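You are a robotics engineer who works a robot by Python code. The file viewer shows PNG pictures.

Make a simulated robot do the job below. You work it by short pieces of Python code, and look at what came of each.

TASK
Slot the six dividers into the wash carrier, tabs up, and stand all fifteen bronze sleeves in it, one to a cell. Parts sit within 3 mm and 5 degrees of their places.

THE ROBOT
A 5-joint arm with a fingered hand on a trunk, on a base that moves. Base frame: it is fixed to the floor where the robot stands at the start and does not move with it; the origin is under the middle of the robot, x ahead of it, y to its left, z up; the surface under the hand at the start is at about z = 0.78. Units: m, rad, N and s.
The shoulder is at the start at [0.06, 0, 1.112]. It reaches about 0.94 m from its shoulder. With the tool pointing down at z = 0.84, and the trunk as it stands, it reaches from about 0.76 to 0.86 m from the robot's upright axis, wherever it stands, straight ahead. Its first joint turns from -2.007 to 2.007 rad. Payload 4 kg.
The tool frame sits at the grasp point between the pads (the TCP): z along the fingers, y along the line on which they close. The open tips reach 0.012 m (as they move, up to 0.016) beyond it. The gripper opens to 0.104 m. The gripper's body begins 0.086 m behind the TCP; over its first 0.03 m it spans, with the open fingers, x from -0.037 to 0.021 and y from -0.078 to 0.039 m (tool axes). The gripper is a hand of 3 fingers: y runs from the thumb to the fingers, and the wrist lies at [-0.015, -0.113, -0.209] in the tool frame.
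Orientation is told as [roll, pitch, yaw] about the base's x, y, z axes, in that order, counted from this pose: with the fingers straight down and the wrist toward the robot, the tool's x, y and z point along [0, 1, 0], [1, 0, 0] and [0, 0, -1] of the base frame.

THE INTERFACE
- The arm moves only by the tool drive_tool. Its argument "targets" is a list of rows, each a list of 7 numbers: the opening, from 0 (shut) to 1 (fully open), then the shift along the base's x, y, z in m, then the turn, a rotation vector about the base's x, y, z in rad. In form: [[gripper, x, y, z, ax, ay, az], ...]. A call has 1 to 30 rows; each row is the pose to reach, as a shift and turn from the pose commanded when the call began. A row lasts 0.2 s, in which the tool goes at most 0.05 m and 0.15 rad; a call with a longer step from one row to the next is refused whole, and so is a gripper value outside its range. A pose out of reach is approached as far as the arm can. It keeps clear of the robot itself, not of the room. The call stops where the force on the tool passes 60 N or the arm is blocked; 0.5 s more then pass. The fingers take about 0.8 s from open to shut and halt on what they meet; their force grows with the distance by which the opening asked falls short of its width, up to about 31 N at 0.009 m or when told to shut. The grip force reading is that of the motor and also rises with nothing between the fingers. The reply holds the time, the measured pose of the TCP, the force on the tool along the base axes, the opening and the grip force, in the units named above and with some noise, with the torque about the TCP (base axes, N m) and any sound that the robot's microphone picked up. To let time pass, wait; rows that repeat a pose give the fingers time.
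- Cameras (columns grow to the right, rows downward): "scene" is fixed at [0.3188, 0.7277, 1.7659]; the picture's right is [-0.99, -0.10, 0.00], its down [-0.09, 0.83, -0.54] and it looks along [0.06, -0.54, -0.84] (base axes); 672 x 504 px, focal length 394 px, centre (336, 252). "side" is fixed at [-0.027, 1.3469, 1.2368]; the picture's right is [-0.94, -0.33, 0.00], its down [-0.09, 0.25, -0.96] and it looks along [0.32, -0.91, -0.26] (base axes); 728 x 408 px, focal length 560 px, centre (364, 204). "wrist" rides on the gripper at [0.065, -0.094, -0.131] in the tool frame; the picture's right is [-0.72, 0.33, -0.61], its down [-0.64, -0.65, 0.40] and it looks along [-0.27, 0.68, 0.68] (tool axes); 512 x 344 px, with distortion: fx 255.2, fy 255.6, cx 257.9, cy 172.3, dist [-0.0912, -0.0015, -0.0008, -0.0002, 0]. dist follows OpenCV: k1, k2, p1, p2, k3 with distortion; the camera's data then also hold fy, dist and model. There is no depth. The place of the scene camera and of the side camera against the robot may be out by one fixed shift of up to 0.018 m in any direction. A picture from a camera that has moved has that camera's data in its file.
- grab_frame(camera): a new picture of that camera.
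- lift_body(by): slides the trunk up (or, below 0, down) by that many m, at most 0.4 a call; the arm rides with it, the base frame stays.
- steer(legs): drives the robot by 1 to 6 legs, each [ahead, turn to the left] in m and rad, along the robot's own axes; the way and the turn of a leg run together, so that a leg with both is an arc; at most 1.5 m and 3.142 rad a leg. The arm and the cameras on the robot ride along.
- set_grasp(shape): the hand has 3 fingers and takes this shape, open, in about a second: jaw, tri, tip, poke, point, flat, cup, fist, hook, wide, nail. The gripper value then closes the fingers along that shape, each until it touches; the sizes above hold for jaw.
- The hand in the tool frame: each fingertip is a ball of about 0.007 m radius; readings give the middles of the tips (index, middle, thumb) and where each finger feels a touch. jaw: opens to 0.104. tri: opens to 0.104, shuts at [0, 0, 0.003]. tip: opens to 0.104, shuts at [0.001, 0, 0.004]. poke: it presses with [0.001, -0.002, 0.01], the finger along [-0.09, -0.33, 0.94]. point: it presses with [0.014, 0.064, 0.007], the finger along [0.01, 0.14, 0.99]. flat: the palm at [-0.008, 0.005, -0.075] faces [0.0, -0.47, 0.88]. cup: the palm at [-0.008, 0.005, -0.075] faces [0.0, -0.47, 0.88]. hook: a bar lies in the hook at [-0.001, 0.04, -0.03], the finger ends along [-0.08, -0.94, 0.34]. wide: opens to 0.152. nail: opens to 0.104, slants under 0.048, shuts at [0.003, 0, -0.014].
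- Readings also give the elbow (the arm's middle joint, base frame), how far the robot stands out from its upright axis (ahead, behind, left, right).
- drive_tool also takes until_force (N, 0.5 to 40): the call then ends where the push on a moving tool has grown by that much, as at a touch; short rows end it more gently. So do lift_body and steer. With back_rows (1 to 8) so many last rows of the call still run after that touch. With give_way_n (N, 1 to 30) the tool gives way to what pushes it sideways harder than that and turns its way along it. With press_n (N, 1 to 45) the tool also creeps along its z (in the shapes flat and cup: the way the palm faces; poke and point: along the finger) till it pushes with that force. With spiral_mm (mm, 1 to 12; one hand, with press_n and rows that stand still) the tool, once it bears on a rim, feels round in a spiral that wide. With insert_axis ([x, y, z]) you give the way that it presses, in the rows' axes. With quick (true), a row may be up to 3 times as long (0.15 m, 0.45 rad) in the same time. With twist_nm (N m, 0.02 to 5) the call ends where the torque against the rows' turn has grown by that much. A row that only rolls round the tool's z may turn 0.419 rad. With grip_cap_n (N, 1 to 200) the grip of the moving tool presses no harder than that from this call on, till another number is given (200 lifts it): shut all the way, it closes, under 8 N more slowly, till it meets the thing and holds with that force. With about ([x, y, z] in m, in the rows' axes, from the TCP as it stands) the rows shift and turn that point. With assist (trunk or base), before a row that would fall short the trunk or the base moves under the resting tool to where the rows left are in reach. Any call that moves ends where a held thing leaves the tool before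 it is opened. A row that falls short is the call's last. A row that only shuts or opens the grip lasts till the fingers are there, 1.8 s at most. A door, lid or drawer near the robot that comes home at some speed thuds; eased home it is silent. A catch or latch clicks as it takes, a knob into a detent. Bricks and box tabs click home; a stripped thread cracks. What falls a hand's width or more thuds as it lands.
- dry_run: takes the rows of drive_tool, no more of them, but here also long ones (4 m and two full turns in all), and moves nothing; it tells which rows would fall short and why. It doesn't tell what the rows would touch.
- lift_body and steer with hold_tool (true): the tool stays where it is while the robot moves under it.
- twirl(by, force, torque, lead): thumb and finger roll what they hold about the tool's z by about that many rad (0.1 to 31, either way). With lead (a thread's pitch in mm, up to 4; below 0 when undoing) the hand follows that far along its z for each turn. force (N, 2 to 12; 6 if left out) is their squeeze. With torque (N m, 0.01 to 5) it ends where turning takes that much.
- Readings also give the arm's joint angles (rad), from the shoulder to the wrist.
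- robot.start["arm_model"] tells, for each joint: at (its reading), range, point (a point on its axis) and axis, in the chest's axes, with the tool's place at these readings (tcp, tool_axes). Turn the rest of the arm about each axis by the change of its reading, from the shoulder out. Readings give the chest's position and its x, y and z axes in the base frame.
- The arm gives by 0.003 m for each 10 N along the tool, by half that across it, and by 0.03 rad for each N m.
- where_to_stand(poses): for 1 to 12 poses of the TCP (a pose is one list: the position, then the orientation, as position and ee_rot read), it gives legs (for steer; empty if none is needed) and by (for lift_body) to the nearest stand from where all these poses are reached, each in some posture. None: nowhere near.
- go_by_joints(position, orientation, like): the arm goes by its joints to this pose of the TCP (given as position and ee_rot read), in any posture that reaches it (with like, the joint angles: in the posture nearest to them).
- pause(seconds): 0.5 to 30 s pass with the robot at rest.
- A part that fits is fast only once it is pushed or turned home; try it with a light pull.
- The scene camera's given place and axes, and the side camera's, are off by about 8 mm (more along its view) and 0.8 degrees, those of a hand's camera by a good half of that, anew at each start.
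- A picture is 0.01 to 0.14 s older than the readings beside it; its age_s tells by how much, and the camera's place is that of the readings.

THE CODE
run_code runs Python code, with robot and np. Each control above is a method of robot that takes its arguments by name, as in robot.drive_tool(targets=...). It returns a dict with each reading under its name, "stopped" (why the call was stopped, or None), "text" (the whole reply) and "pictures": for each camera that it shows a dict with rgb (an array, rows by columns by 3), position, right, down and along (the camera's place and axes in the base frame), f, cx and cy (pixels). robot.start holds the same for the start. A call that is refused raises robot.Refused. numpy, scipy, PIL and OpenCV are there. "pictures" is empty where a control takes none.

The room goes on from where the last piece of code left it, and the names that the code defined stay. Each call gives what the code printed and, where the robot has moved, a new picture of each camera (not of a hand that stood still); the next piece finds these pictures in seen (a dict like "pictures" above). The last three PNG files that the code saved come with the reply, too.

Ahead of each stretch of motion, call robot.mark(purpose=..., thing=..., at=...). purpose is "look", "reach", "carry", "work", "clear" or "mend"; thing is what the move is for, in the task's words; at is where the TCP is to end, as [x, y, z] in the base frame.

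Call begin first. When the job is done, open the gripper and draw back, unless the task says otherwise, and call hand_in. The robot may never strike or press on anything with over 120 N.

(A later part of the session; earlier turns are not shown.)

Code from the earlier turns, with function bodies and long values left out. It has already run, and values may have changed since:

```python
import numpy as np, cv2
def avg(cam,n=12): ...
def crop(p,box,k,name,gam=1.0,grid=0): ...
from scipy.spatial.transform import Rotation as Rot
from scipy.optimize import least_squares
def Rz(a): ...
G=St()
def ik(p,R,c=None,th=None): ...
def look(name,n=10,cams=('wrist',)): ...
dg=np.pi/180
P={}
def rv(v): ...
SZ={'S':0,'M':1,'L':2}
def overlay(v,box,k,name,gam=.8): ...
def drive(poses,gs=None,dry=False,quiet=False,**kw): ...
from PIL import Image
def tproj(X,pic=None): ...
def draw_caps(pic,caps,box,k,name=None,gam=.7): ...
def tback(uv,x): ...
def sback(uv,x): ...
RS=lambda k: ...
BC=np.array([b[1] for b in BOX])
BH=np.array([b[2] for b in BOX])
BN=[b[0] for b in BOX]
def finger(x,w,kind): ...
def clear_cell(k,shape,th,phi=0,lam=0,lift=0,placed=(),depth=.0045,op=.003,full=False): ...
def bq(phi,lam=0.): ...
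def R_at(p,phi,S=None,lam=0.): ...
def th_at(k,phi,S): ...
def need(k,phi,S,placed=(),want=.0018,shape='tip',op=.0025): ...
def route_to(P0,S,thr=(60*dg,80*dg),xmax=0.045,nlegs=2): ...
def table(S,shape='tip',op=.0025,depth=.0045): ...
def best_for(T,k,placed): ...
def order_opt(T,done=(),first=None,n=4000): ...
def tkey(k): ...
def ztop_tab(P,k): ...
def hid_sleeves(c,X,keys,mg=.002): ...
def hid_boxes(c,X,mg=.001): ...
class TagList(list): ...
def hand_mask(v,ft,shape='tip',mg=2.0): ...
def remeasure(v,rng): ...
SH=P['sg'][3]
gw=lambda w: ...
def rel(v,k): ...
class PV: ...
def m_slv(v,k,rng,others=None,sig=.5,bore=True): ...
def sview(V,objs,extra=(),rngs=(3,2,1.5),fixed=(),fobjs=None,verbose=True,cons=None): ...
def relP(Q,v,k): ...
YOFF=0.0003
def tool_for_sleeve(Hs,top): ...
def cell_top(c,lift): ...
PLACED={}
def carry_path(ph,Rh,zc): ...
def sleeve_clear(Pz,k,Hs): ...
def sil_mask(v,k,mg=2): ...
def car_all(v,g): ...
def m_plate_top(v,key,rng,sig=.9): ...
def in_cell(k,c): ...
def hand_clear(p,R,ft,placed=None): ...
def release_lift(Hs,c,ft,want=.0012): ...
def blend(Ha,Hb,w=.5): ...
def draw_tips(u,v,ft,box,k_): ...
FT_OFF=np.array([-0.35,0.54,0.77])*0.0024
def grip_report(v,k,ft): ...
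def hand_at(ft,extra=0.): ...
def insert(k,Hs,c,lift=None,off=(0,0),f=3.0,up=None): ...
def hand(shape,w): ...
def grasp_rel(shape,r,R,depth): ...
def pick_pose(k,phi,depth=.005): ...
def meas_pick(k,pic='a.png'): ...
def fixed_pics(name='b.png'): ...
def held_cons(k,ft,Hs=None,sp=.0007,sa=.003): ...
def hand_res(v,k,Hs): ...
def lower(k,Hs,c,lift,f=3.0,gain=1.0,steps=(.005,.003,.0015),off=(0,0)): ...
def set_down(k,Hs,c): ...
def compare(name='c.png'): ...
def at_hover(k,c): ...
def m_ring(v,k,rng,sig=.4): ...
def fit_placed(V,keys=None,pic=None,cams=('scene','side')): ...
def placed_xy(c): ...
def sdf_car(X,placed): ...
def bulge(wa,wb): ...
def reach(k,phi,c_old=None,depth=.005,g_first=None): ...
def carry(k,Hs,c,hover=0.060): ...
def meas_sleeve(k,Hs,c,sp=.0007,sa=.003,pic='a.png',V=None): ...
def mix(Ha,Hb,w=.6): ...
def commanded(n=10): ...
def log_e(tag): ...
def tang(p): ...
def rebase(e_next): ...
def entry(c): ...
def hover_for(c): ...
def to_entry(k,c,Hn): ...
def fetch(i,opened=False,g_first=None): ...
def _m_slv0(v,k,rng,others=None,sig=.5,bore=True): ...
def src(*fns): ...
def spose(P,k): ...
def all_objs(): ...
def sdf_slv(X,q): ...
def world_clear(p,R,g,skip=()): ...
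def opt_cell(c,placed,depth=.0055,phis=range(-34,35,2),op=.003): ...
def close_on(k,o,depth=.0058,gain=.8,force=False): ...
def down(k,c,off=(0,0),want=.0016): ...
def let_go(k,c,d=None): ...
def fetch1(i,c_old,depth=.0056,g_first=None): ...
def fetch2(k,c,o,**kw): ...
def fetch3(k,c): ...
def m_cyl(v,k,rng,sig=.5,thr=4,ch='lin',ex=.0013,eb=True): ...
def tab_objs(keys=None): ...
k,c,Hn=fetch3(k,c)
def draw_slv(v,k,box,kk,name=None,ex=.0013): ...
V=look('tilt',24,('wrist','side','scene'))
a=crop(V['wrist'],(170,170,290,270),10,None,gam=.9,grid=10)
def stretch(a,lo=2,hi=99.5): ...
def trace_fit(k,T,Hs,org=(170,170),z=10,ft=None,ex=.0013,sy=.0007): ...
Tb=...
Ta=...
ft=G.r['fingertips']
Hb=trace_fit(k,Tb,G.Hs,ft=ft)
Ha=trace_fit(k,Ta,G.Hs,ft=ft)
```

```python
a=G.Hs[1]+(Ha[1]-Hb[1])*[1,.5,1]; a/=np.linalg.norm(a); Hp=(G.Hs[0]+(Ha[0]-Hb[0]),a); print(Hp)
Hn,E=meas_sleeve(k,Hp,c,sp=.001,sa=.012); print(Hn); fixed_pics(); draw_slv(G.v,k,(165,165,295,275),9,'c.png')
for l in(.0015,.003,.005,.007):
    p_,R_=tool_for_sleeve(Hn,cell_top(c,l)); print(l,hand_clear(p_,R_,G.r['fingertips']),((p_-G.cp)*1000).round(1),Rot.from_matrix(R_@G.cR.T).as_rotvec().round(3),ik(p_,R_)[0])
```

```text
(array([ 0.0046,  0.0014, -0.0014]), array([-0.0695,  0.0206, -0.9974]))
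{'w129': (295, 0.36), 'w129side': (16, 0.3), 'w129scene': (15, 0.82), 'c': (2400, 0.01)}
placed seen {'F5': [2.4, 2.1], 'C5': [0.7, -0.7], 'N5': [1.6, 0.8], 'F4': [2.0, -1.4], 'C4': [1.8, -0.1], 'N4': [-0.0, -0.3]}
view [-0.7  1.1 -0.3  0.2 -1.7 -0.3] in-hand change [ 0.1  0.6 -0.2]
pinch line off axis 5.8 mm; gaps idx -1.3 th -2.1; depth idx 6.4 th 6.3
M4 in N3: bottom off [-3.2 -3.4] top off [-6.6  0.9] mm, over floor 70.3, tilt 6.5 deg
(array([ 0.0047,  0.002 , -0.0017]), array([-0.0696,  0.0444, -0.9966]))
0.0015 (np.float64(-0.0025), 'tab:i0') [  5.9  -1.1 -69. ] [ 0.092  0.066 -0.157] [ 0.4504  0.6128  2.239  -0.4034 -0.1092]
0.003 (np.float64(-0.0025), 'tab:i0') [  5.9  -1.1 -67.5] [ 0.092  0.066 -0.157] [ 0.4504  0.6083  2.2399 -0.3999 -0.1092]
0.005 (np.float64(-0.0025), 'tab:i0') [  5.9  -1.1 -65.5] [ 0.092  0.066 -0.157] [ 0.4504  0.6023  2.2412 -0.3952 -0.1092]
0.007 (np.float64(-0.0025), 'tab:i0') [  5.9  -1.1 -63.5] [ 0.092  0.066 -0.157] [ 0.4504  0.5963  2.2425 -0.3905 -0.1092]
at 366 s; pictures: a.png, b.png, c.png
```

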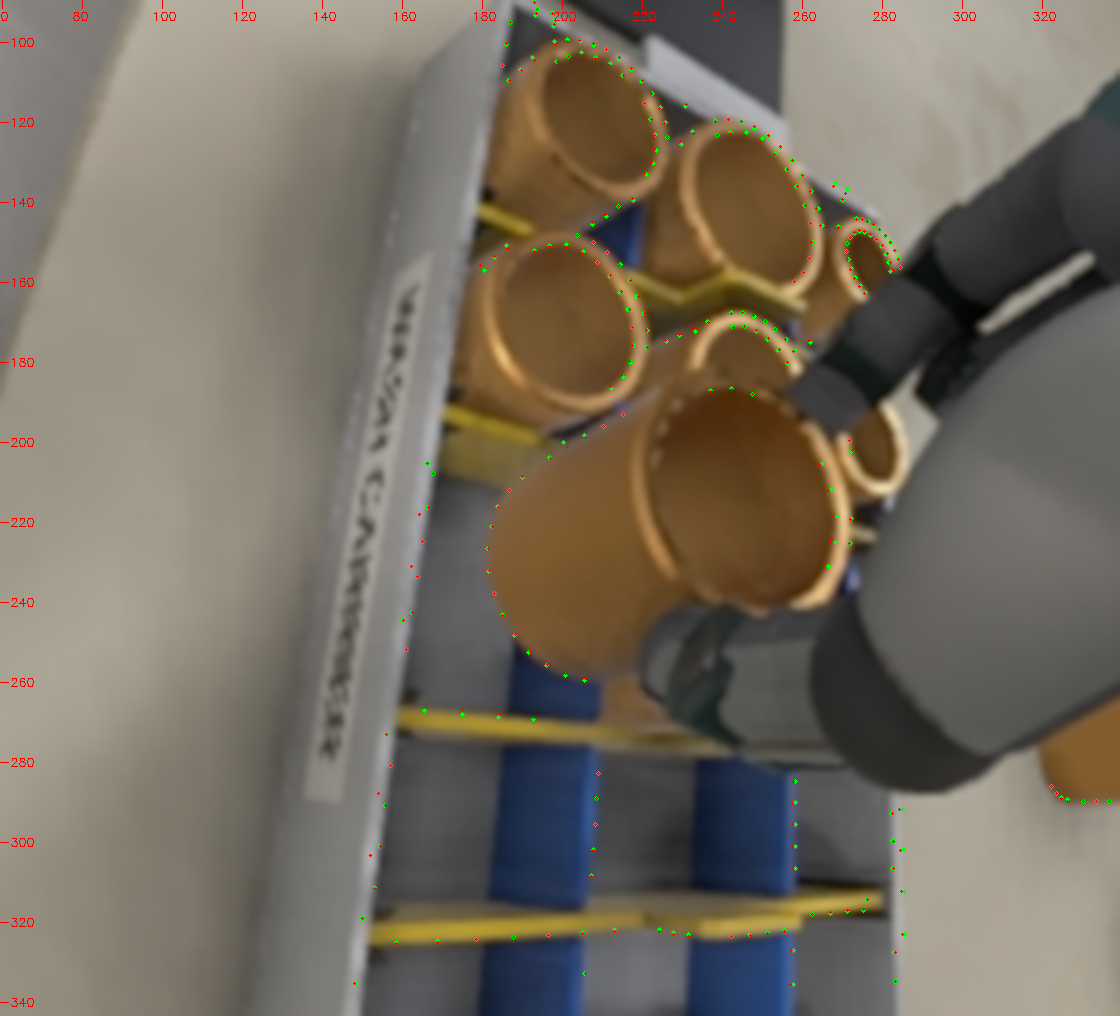

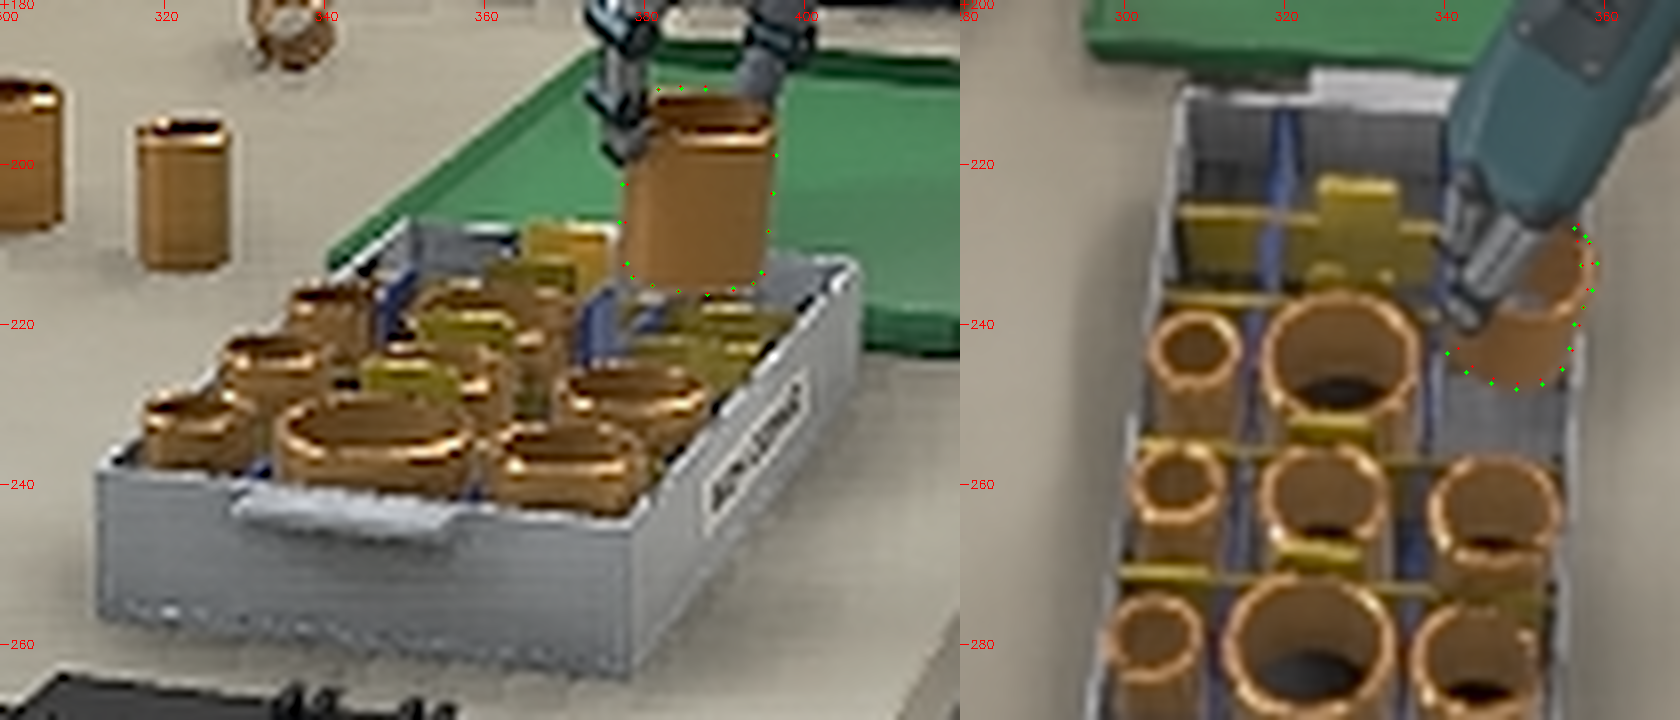

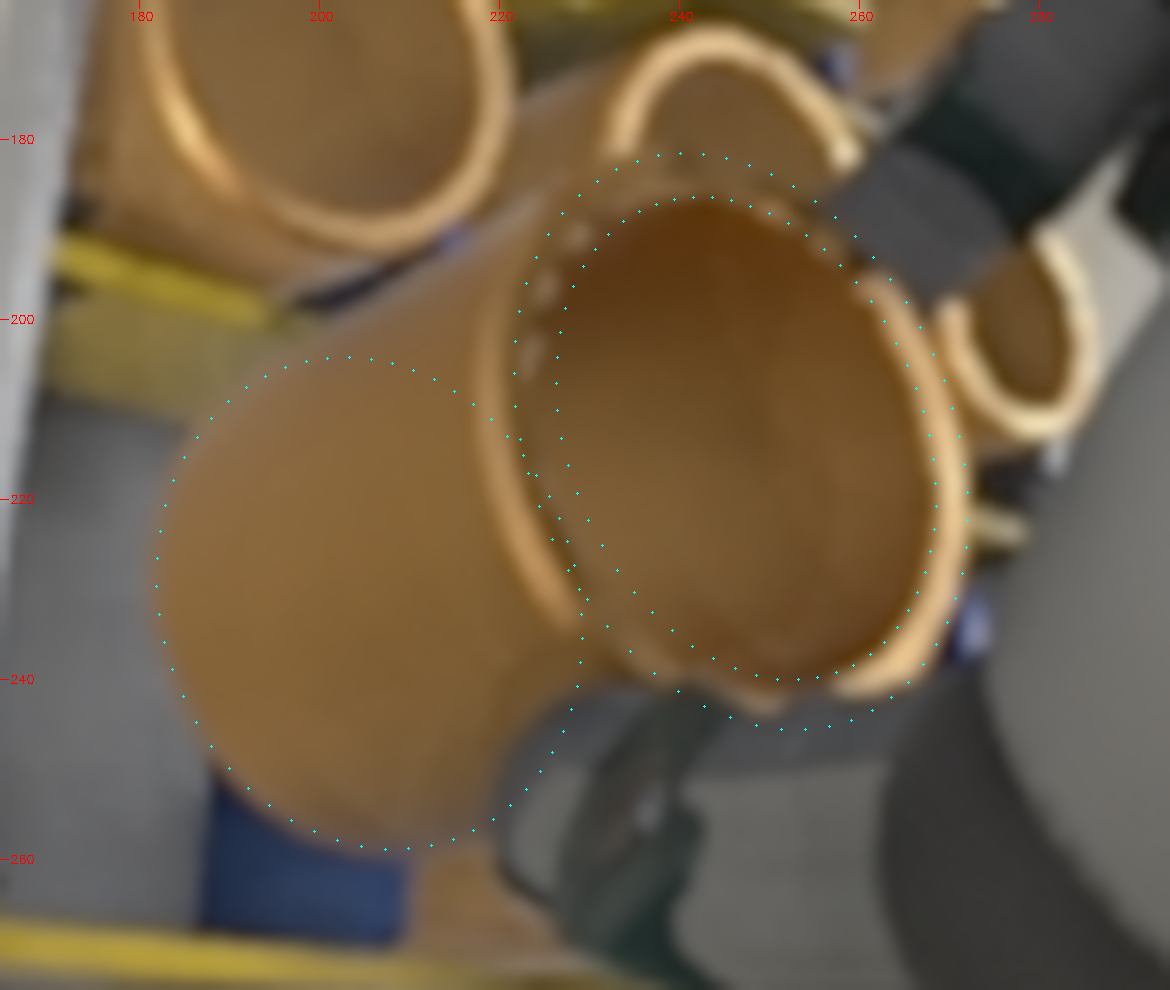

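```python
for n_,c_,h_ in zip(BN,BC,BH):
    if c_[0]<0 and abs(c_[1])<.06 or h_[0]>.06 and abs(c_[1])<.06: print(n_,((c_-h_)*1000).round(1),((c_+h_)*1000).round(1))
def slv_pts(Hs,k,L=SH+.0013):
    c_,a=Hs; u=np.cross([0,1.,0],a); u/=np.linalg.norm(u); w=np.cross(a,u); A=np.linspace(0,2*np.pi,32,endpoint=False); U=np.outer(np.cos(A),u)+np.outer(np.sin(A),w)
    return np.vstack([c_+U*RS(k)-a*h for h in np.linspace(0,L,11)])
def slv_clear(p,R,X):
    kk=P['car']; d,names=sdf_car((p+X@R.T-[kk[0],kk[1],0])@Rz(kk[2]),list(PLACED)); return round(d.min()*1000,1),names[d.min(0).argmin()]
def tool_for_bottom(Hs,b,phi,lam=0.):
    cb=Hs[0]-Hs[1]*SH; p=np.array(b,float)
    for i in range(3): R=R_at(p,phi,lam=lam); p=b-R@cb
    return p,R_at(p,phi,lam=lam)
an=Hn[1]*[1,.7,1]; an/=np.linalg.norm(an); Hu=(Hn[0],an); X=slv_pts(Hu,k); ft=G.r['fingertips']
for ph in(-10,-8.5,-7,-5.5):
  for lam in(0,-.03,.03):
    for ox,oy in((0,0),(0,.001),(.0007,.001)):
        o=[]
        for l in(.003,.010,.02,.035,.05):
            p,R=tool_for_bottom(Hu,cell_top(c,l)-[0,0,SH]+[ox,oy,0],ph*dg,lam); o.append((hand_clear(p,R,ft),slv_clear(p,R,X)))
        print(ph,lam,ox,oy,'tilt',(R@an)[:2].round(3),'hand',min(a for a,b in o),'sleeve',min(b for a,b in o))
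```

```text
wall [ -78.2 -135.4  775.2] [-75.2 135.4 824.8]
div [ -27.2 -132.4  780.3] [-23.2 132.4 819.7]
tab [-27.2 -26.4 757.8] [-23.2   3.  842.2]
div [-75.2 -46.  780.3] [ 75.2 -42.  819.7]
div [-75.2  17.8 780.3] [ 75.2  21.8 819.7]
rib [-75.2 -49.5 777.5] [-69.2 -38.5 822.5]
rib [-75.2  14.3 777.5] [-69.2  25.3 822.5]
-10 0 0 0 tilt [-0.08   0.074] hand (np.float64(0.0035), 'div:i0') sleeve (np.float64(-0.1), 'wall')
-10 0 0 0.001 tilt [-0.08   0.074] hand (np.float64(0.0032), 'div:i0') sleeve (np.float64(-0.1), 'wall')
-10 0 0.0007 0.001 tilt [-0.08   0.074] hand (np.float64(0.0032), 'div:i0') sleeve (np.float64(0.6), 'wall')
-10 -0.03 0 0 tilt [-0.093  0.048] hand (np.float64(0.0028), 'rib:t0') sleeve (np.float64(-0.6), 'wall')
-10 -0.03 0 0.001 tilt [-0.093  0.048] hand (np.float64(0.0029), 'rib:t0') sleeve (np.float64(-0.5), 'wall')
-10 -0.03 0.0007 0.001 tilt [-0.093  0.048] hand (np.float64(0.0033), 'rib:t0') sleeve (np.float64(0.1), 'wall')
-10 0.03 0 0 tilt [-0.068  0.1  ] hand (np.float64(0.0022), 'div:i0') sleeve (np.float64(0.4), 'wall')
-10 0.03 0 0.001 tilt [-0.068  0.1  ] hand (np.float64(0.0019), 'N4:i2') sleeve (np.float64(0.4), 'wall')
-10 0.03 0.0007 0.001 tilt [-0.068  0.1  ] hand (np.float64(0.0021), 'div:i0') sleeve (np.float64(1.1), 'wall')
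-8.5 0 0 0 tilt [-0.054  0.065] hand (np.float64(0.0039), 'div:i0') sleeve (np.float64(0.9), 'wall')
-8.5 0 0 0.001 tilt [-0.054  0.065] hand (np.float64(0.0035), 'div:i0') sleeve (np.float64(0.9), 'wall')
-8.5 0 0.0007 0.001 tilt [-0.054  0.065] hand (np.float64(0.0035), 'div:i0') sleeve (np.float64(1.6), 'wall')
-8.5 -0.03 0 0 tilt [-0.068  0.039] hand (np.float64(0.0028), 'rib:t0') sleeve (np.float64(0.3), 'wall')
-8.5 -0.03 0 0.001 tilt [-0.068  0.039] hand (np.float64(0.0029), 'rib:t0') sleeve (np.float64(0.3), 'wall')
-8.5 -0.03 0.0007 0.001 tilt [-0.068  0.039] hand (np.float64(0.0033), 'rib:t0') sleeve (np.float64(1.0), 'wall')
-8.5 0.03 0 0 tilt [-0.041  0.091] hand (np.float64(0.0026), 'div:i0') sleeve (np.float64(1.5), 'wall')
-8.5 0.03 0 0.001 tilt [-0.041  0.09 ] hand (np.float64(0.0022), 'div:i0') sleeve (np.float64(1.5), 'wall')
-8.5 0.03 0.0007 0.001 tilt [-0.041  0.091] hand (np.float64(0.0022), 'div:i0') sleeve (np.float64(1.9), 'div')
-7 0 0 0 tilt [-0.029  0.053] hand (np.float64(0.0021), 'tab:i0') sleeve (np.float64(1.8), 'wall')
-7 0 0 0.001 tilt [-0.029  0.053] hand (np.float64(0.0029), 'tab:i0') sleeve (np.float64(1.8), 'wall')
-7 0 0.0007 0.001 tilt [-0.029  0.053] hand (np.float64(0.0024), 'tab:i0') sleeve (np.float64(1.8), 'div')
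-7 -0.03 0 0 tilt [-0.044  0.028] hand (np.float64(0.0017), 'tab:i0') sleeve (np.float64(1.3), 'wall')
-7 -0.03 0 0.001 tilt [-0.044  0.028] hand (np.float64(0.0024), 'tab:i0') sleeve (np.float64(1.3), 'wall')
-7 -0.03 0.0007 0.001 tilt [-0.044  0.028] hand (np.float64(0.0019), 'tab:i0') sleeve (np.float64(1.8), 'div')
-7 0.03 0 0 tilt [-0.015  0.079] hand (np.float64(0.0027), 'div:i0') sleeve (np.float64(2.3), 'wall')
-7 0.03 0 0.001 tilt [-0.015  0.079] hand (np.float64(0.0026), 'div:i0') sleeve (np.float64(2.4), 'wall')
-7 0.03 0.0007 0.001 tilt [-0.015  0.079] hand (np.float64(0.0024), 'div:i0') sleeve (np.float64(1.8), 'div')
-5.5 0 0 0 tilt [-0.005  0.04 ] hand (np.float64(-0.0), 'tab:i0') sleeve (np.float64(2.6), 'div')
-5.5 0 0 0.001 tilt [-0.005  0.04 ] hand (np.float64(0.0008), 'tab:i0') sleeve (np.float64(2.5), 'div')
-5.5 0 0.0007 0.001 tilt [-0.005  0.04 ] hand (np.float64(0.0004), 'tab:i0') sleeve (np.float64(1.8), 'div')
-5.5 -0.03 0 0 tilt [-0.021  0.015] hand (np.float64(-0.0003), 'tab:i0') sleeve (np.float64(2.0), 'wall')
-5.5 -0.03 0 0.001 tilt [-0.021  0.015] hand (np.float64(0.0003), 'tab:i0') sleeve (np.float64(2.1), 'wall')
-5.5 -0.03 0.0007 0.001 tilt [-0.021  0.015] hand (np.float64(-0.0002), 'tab:i0') sleeve (np.float64(1.8), 'div')
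-5.5 0.03 0 0 tilt [0.011 0.066] hand (np.float64(0.0006), 'tab:i0') sleeve (np.float64(2.0), 'tab')
-5.5 0.03 0 0.001 tilt [0.011 0.066] hand (np.float64(0.0014), 'tab:i0') sleeve (np.float64(1.9), 'tab')
-5.5 0.03 0.0007 0.001 tilt [0.011 0.066] hand (np.float64(0.0011), 'tab:i0') sleeve (np.float64(1.2), 'tab')
at 366 s; pictures: none, as the robot has not moved
```

```python
def lower_to(p,R,step=.004,f=3.):
    p0=G.cp.copy(); dz=p0[2]-p[2]; rvv=Rot.from_matrix(R@G.cR.T).as_rotvec(); print('move',((p-p0)*1000).round(1),rvv.round(3)); st=min(step,dz/3)
    Pz=[(np.r_[p0[:2]+s*(p-p0)[:2],p0[2]-st*(i+1)],rv(rvv*s)@G.cR) for i,s in enumerate((.35,.75,1))]
    rem=dz-3*st; n=int(np.ceil(rem/.005-1e-6)); Pz+=[(p+[0,0,rem*(1-(i+1)/n)],R) for i in range(n)]
    return drive(Pz,0.,until_force=f)
G.e=log_e('N3 hover'); eb=.0006*tang(G.cp); de=.5*(eb-G.e); de[2]=0; G.cp=G.cp+de
p,R=tool_for_bottom(Hu,cell_top(c,.0615)-[0,0,SH]+[0,.0008,0],-7.3*dg)
vprev=G.v; r=lower_to(p,R)
Hn2,E=meas_sleeve(k,Hu,c,sp=.001,sa=.012); G.e=log_e(c+' entry'); fixed_pics(); print(Hu,Hn2)
Image.fromarray(np.hstack([crop(vprev.pic,(170,160,310,300),5,None,gam=.7,grid=20),crop(G.v.pic,(170,160,310,300),5,None,gam=.7,grid=20)])).save('c.png')
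```

```text
error vs command (radial, tangential, z) ('N3 hover', np.float64(-3.1), np.float64(1.7), np.float64(-1.8))
move [ 3.2  1.7 -8.8] [ 0.023  0.04  -0.065]
{'stopped': None, 'time': 367.0, 'position': [0.3562, 0.1138, 0.8935], 'ee_rot': [-0.13, -0.003, 1.045], 'wrist_force': [-0.2, -0.1, -1.7], 'moment': [-0.03, -0.03, -0.03], 'grip_width': 0.0375, 'grip_force': 16.0}
{'w130': (296, 0.39), 'w130side': (15, 0.43), 'w130scene': (14, 0.55), 'c': (2400, 0.03)}
placed seen {'F5': [2.3, 2.3], 'C5': [0.7, -0.5], 'N5': [1.7, 1.0], 'C4': [1.8, -0.2], 'N4': [0.1, -0.5]}
view [-0.5 -1.  -0.4 -0.9 -3.4 -1.8] in-hand change [-0.5  0.3  0.2]
pinch line off axis 5.8 mm; gaps idx -1.7 th -2.2; depth idx 6.1 th 5.9
M4 in N3: bottom off [ 0.4 -1.1] top off [-1.1  2.8] mm, over floor 62.0, tilt 4.9 deg
error vs command (radial, tangential, z) ('N3 entry', np.float64(-2.3), np.float64(1.2), np.float64(-1.2))
(array([ 0.0047,  0.002 , -0.0017]), array([-0.0697,  0.0311, -0.9971])) (array([ 0.0041,  0.0023, -0.0015]), array([-0.0613,  0.0555, -0.9966]))
at 367 s; pictures: scene, wrist, side, a.png, b.png, c.png
```

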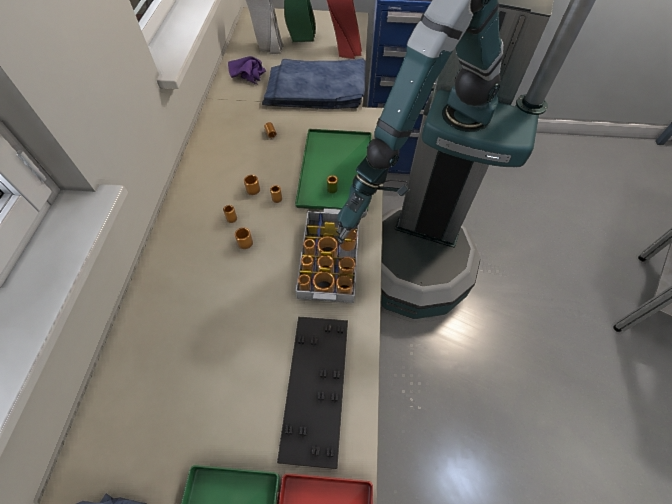

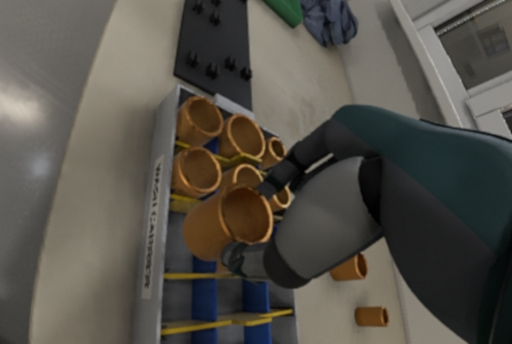

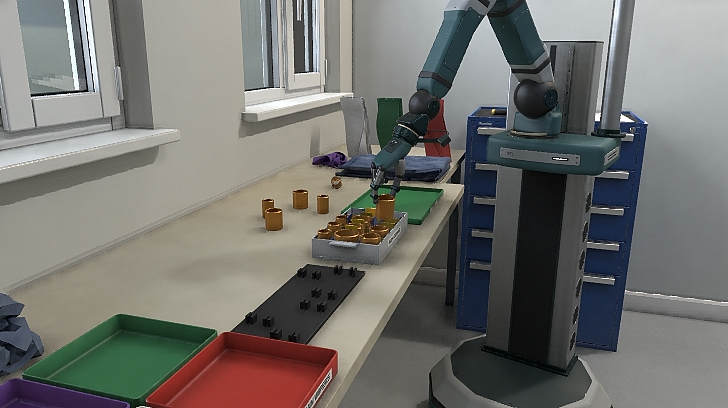

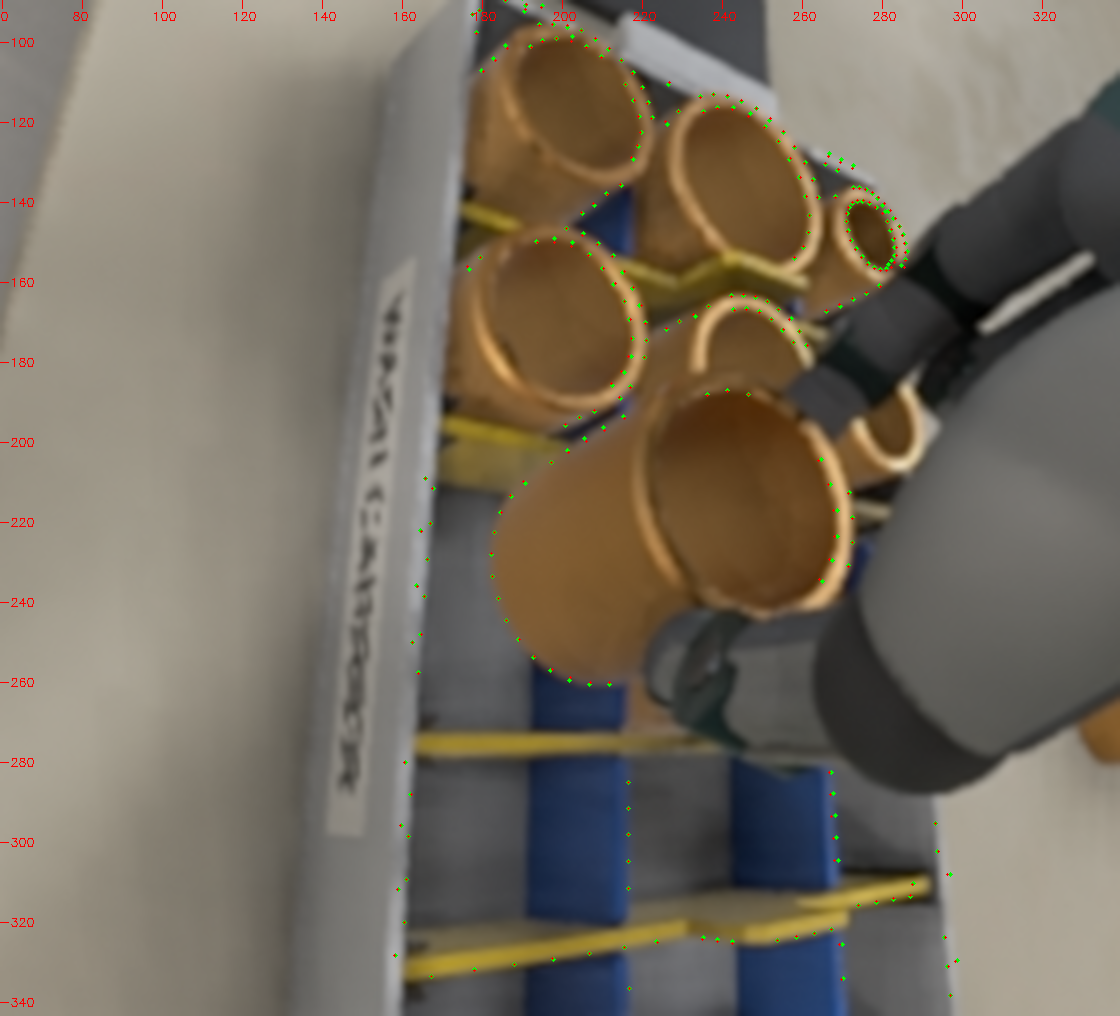

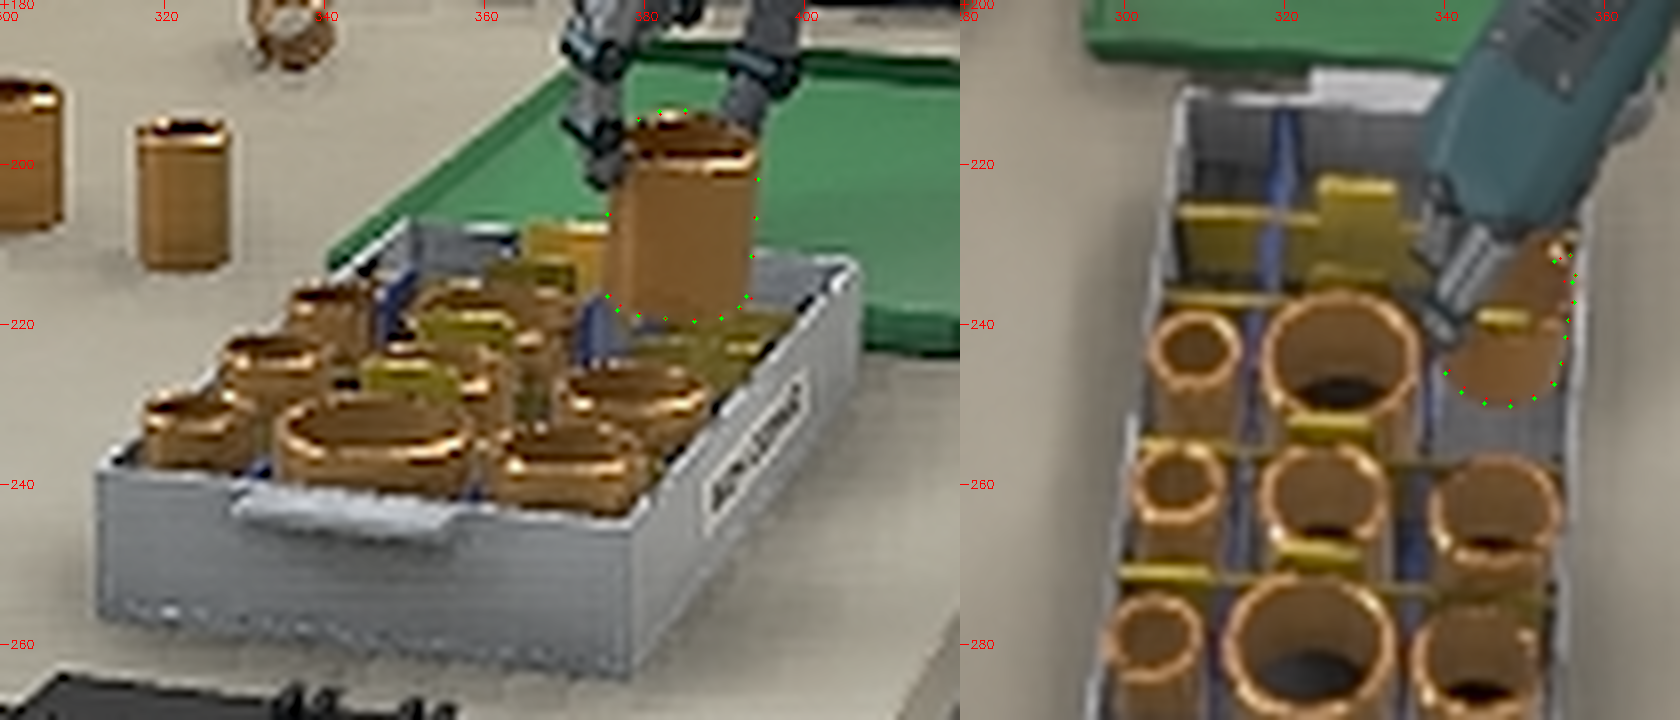

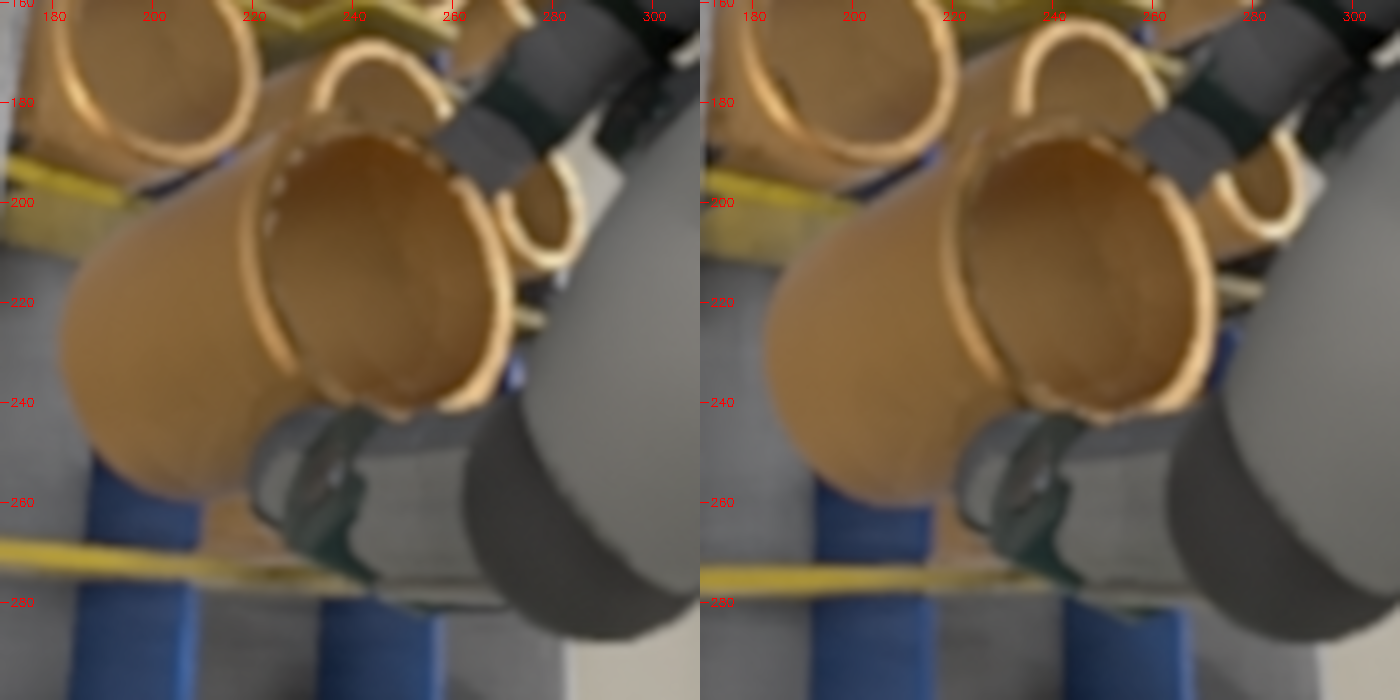

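```python
a=(Hu[1]+Hn2[1])/2; Hm=((Hu[0]+Hn2[0])/2,a/np.linalg.norm(a)); X=slv_pts(Hm,k); de=.2*(eb-G.e); de[2]=0; G.cp=G.cp+de
p,R=tool_for_bottom(Hm,cell_top(c,.0025)-[0,0,SH]+[0,.0004,0],-7.2*dg,-.015)
print([(hand_clear(p+[0,0,l],R,ft),slv_clear(p+[0,0,l],R,X)) for l in(0,.007,.02,.04)])
r=lower_to(p,R,step=.002)
Hn3,E=meas_sleeve(k,Hm,c,sp=.001,sa=.012); G.e=log_e(c+' down'); fixed_pics(); print(hand_clear(G.cp,G.cR,r['fingertips']),r.get('touch'))
```

```text
[((np.float64(0.003), 'rib:t0'), (np.float64(1.4), 'wall')), ((np.float64(0.0031), 'tab:i0'), (np.float64(1.7), 'wall')), ((np.float64(0.0052), 'tab:i0'), (np.float64(2.2), 'wall')), ((np.float64(0.0219), 'tab:i0'), (np.float64(2.5), 'tab'))]
move [ -0.7   0.  -59.5] [ 0.012 -0.001 -0.007]
{'stopped': None, 'time': 370.2, 'position': [0.3585, 0.1128, 0.8363], 'ee_rot': [-0.127, -0.014, 1.034], 'wrist_force': [-0.1, 0.6, -1.3], 'moment': [0.01, 0.02, -0.01], 'grip_width': 0.0373, 'grip_force': 16.4}
{'w131': (189, 0.36), 'w131side': (4, 0.6), 'w131scene': (7, 0.38), 'c': (2400, 0.01)}
placed seen {'F5': [2.7, 1.9], 'C5': [0.8, -0.5], 'N5': [1.8, 1.1], 'C4': [1.6, -0.1], 'N4': [0.3, -0.1]}
view [-1.5 -0.7 -0.9  0.8 -0.2  1.1] in-hand change [-0.   0.5 -0.1]
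pinch line off axis 6.0 mm; gaps idx -1.9 th -1.8; depth idx 6.4 th 5.9
M4 in N3: bottom off [ 1.3 -0.2] top off [-0.4  2.9] mm, over floor 3.3, tilt 4.2 deg
error vs command (radial, tangential, z) ('N3 down', np.float64(-1.4), np.float64(0.0), np.float64(-0.4))
(np.float64(0.0019), 'tab:i0') [[0.0, 0.0224, 0.0046], None, [-0.0005, -0.0199, 0.003]]
at 370 s; pictures: scene, wrist, side, a.png, b.png
```

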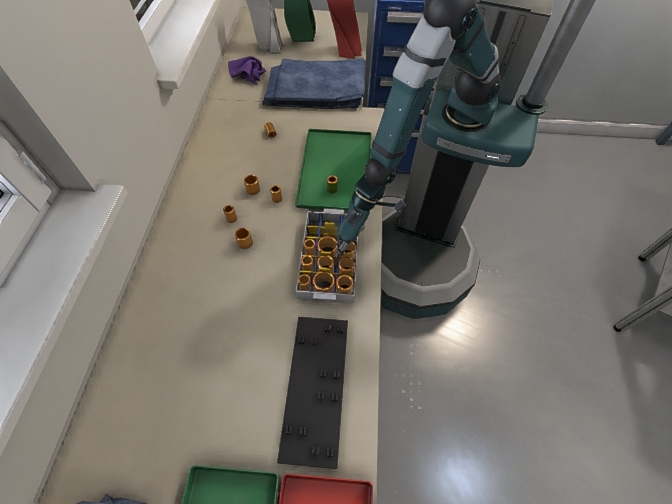

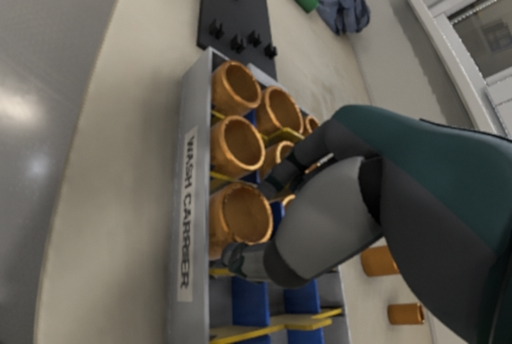

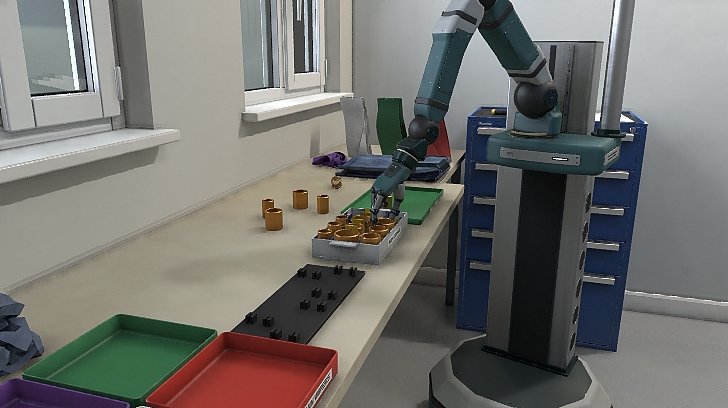

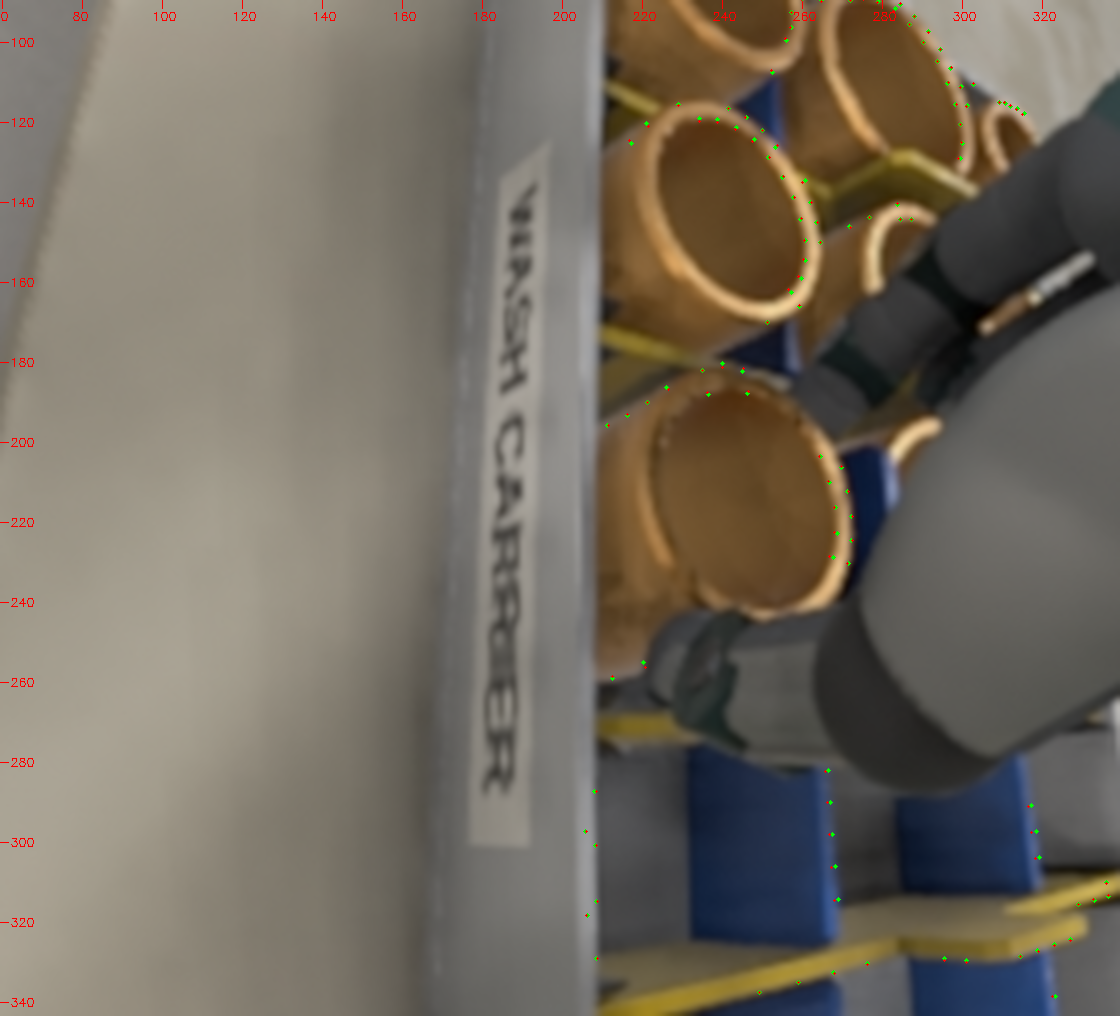

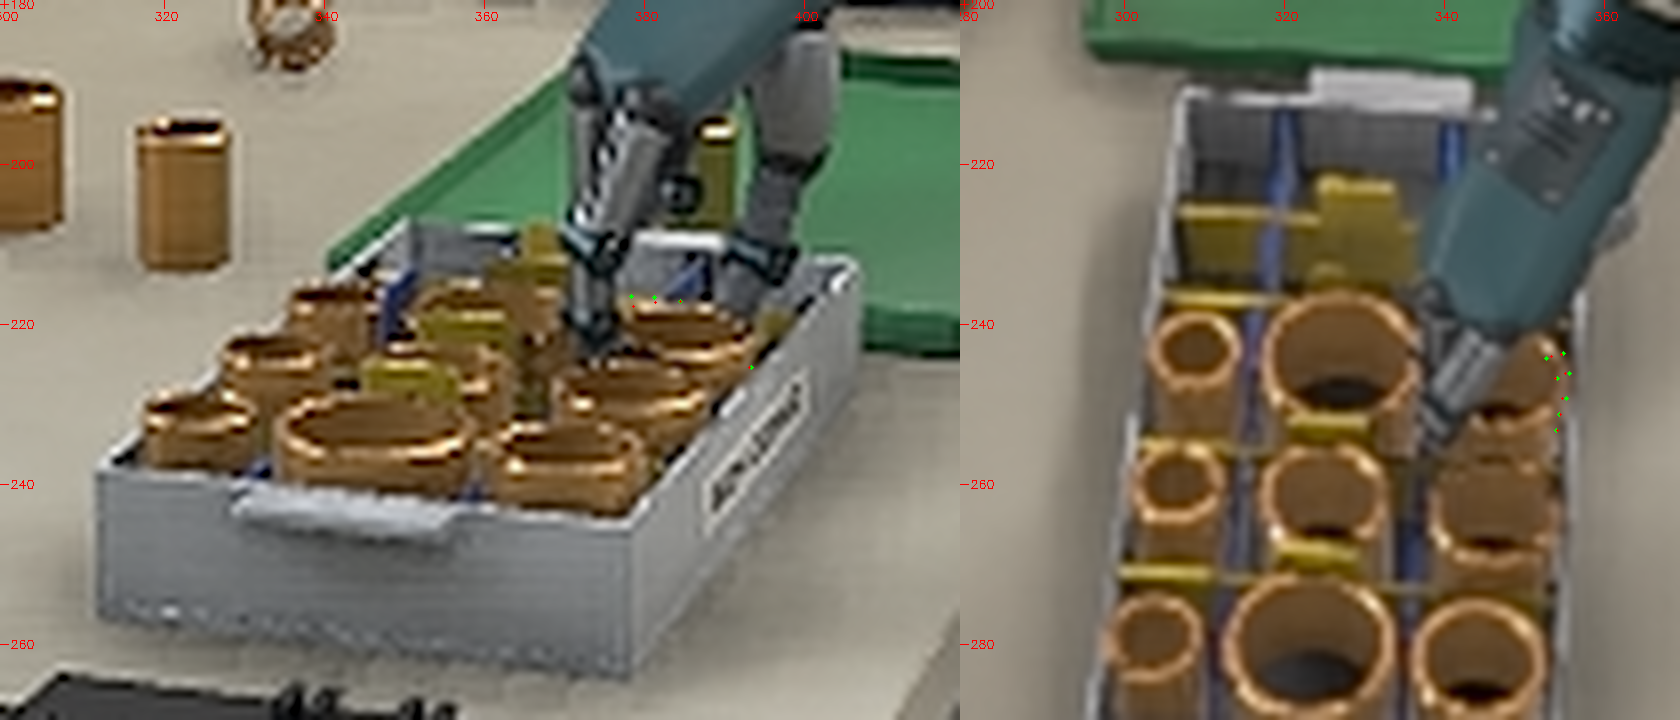

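```python
t_,R_=spose(P,k); P[tkey(k)][:2]=(t_-R_[:,2]*SH)[:2]
let_go(k,c)
V=look('relN3',10,('wrist','side','scene')); v=sview(V,all_objs(),[tkey(k)]); print(((P[tkey(k)][:2]-cell_top(c,0)[:2])*1000).round(1),P[tkey(k)][2:]); grip_report(v,k,V['r']['fingertips']); overlay(v,(130,120,350,320),5,'a.png'); G.cp,G.cR=v.tool(P)
```

```text
open 0.0454 [[-0.0008, 0.0306, 0.0036], [-0.0086, -0.0048, -0.0528], [-0.0012, -0.0311, 0.0034]] touch None {}
{'w132': (182, 0.33)}
[-0.2  0.7] [ 0.8344  0.0013 -0.0035]
pinch line off axis 4.7 mm; gaps idx 2.3 th 3.3; depth idx 4.0 th 4.3
at 371 s; pictures: scene, wrist, side, a.png
```

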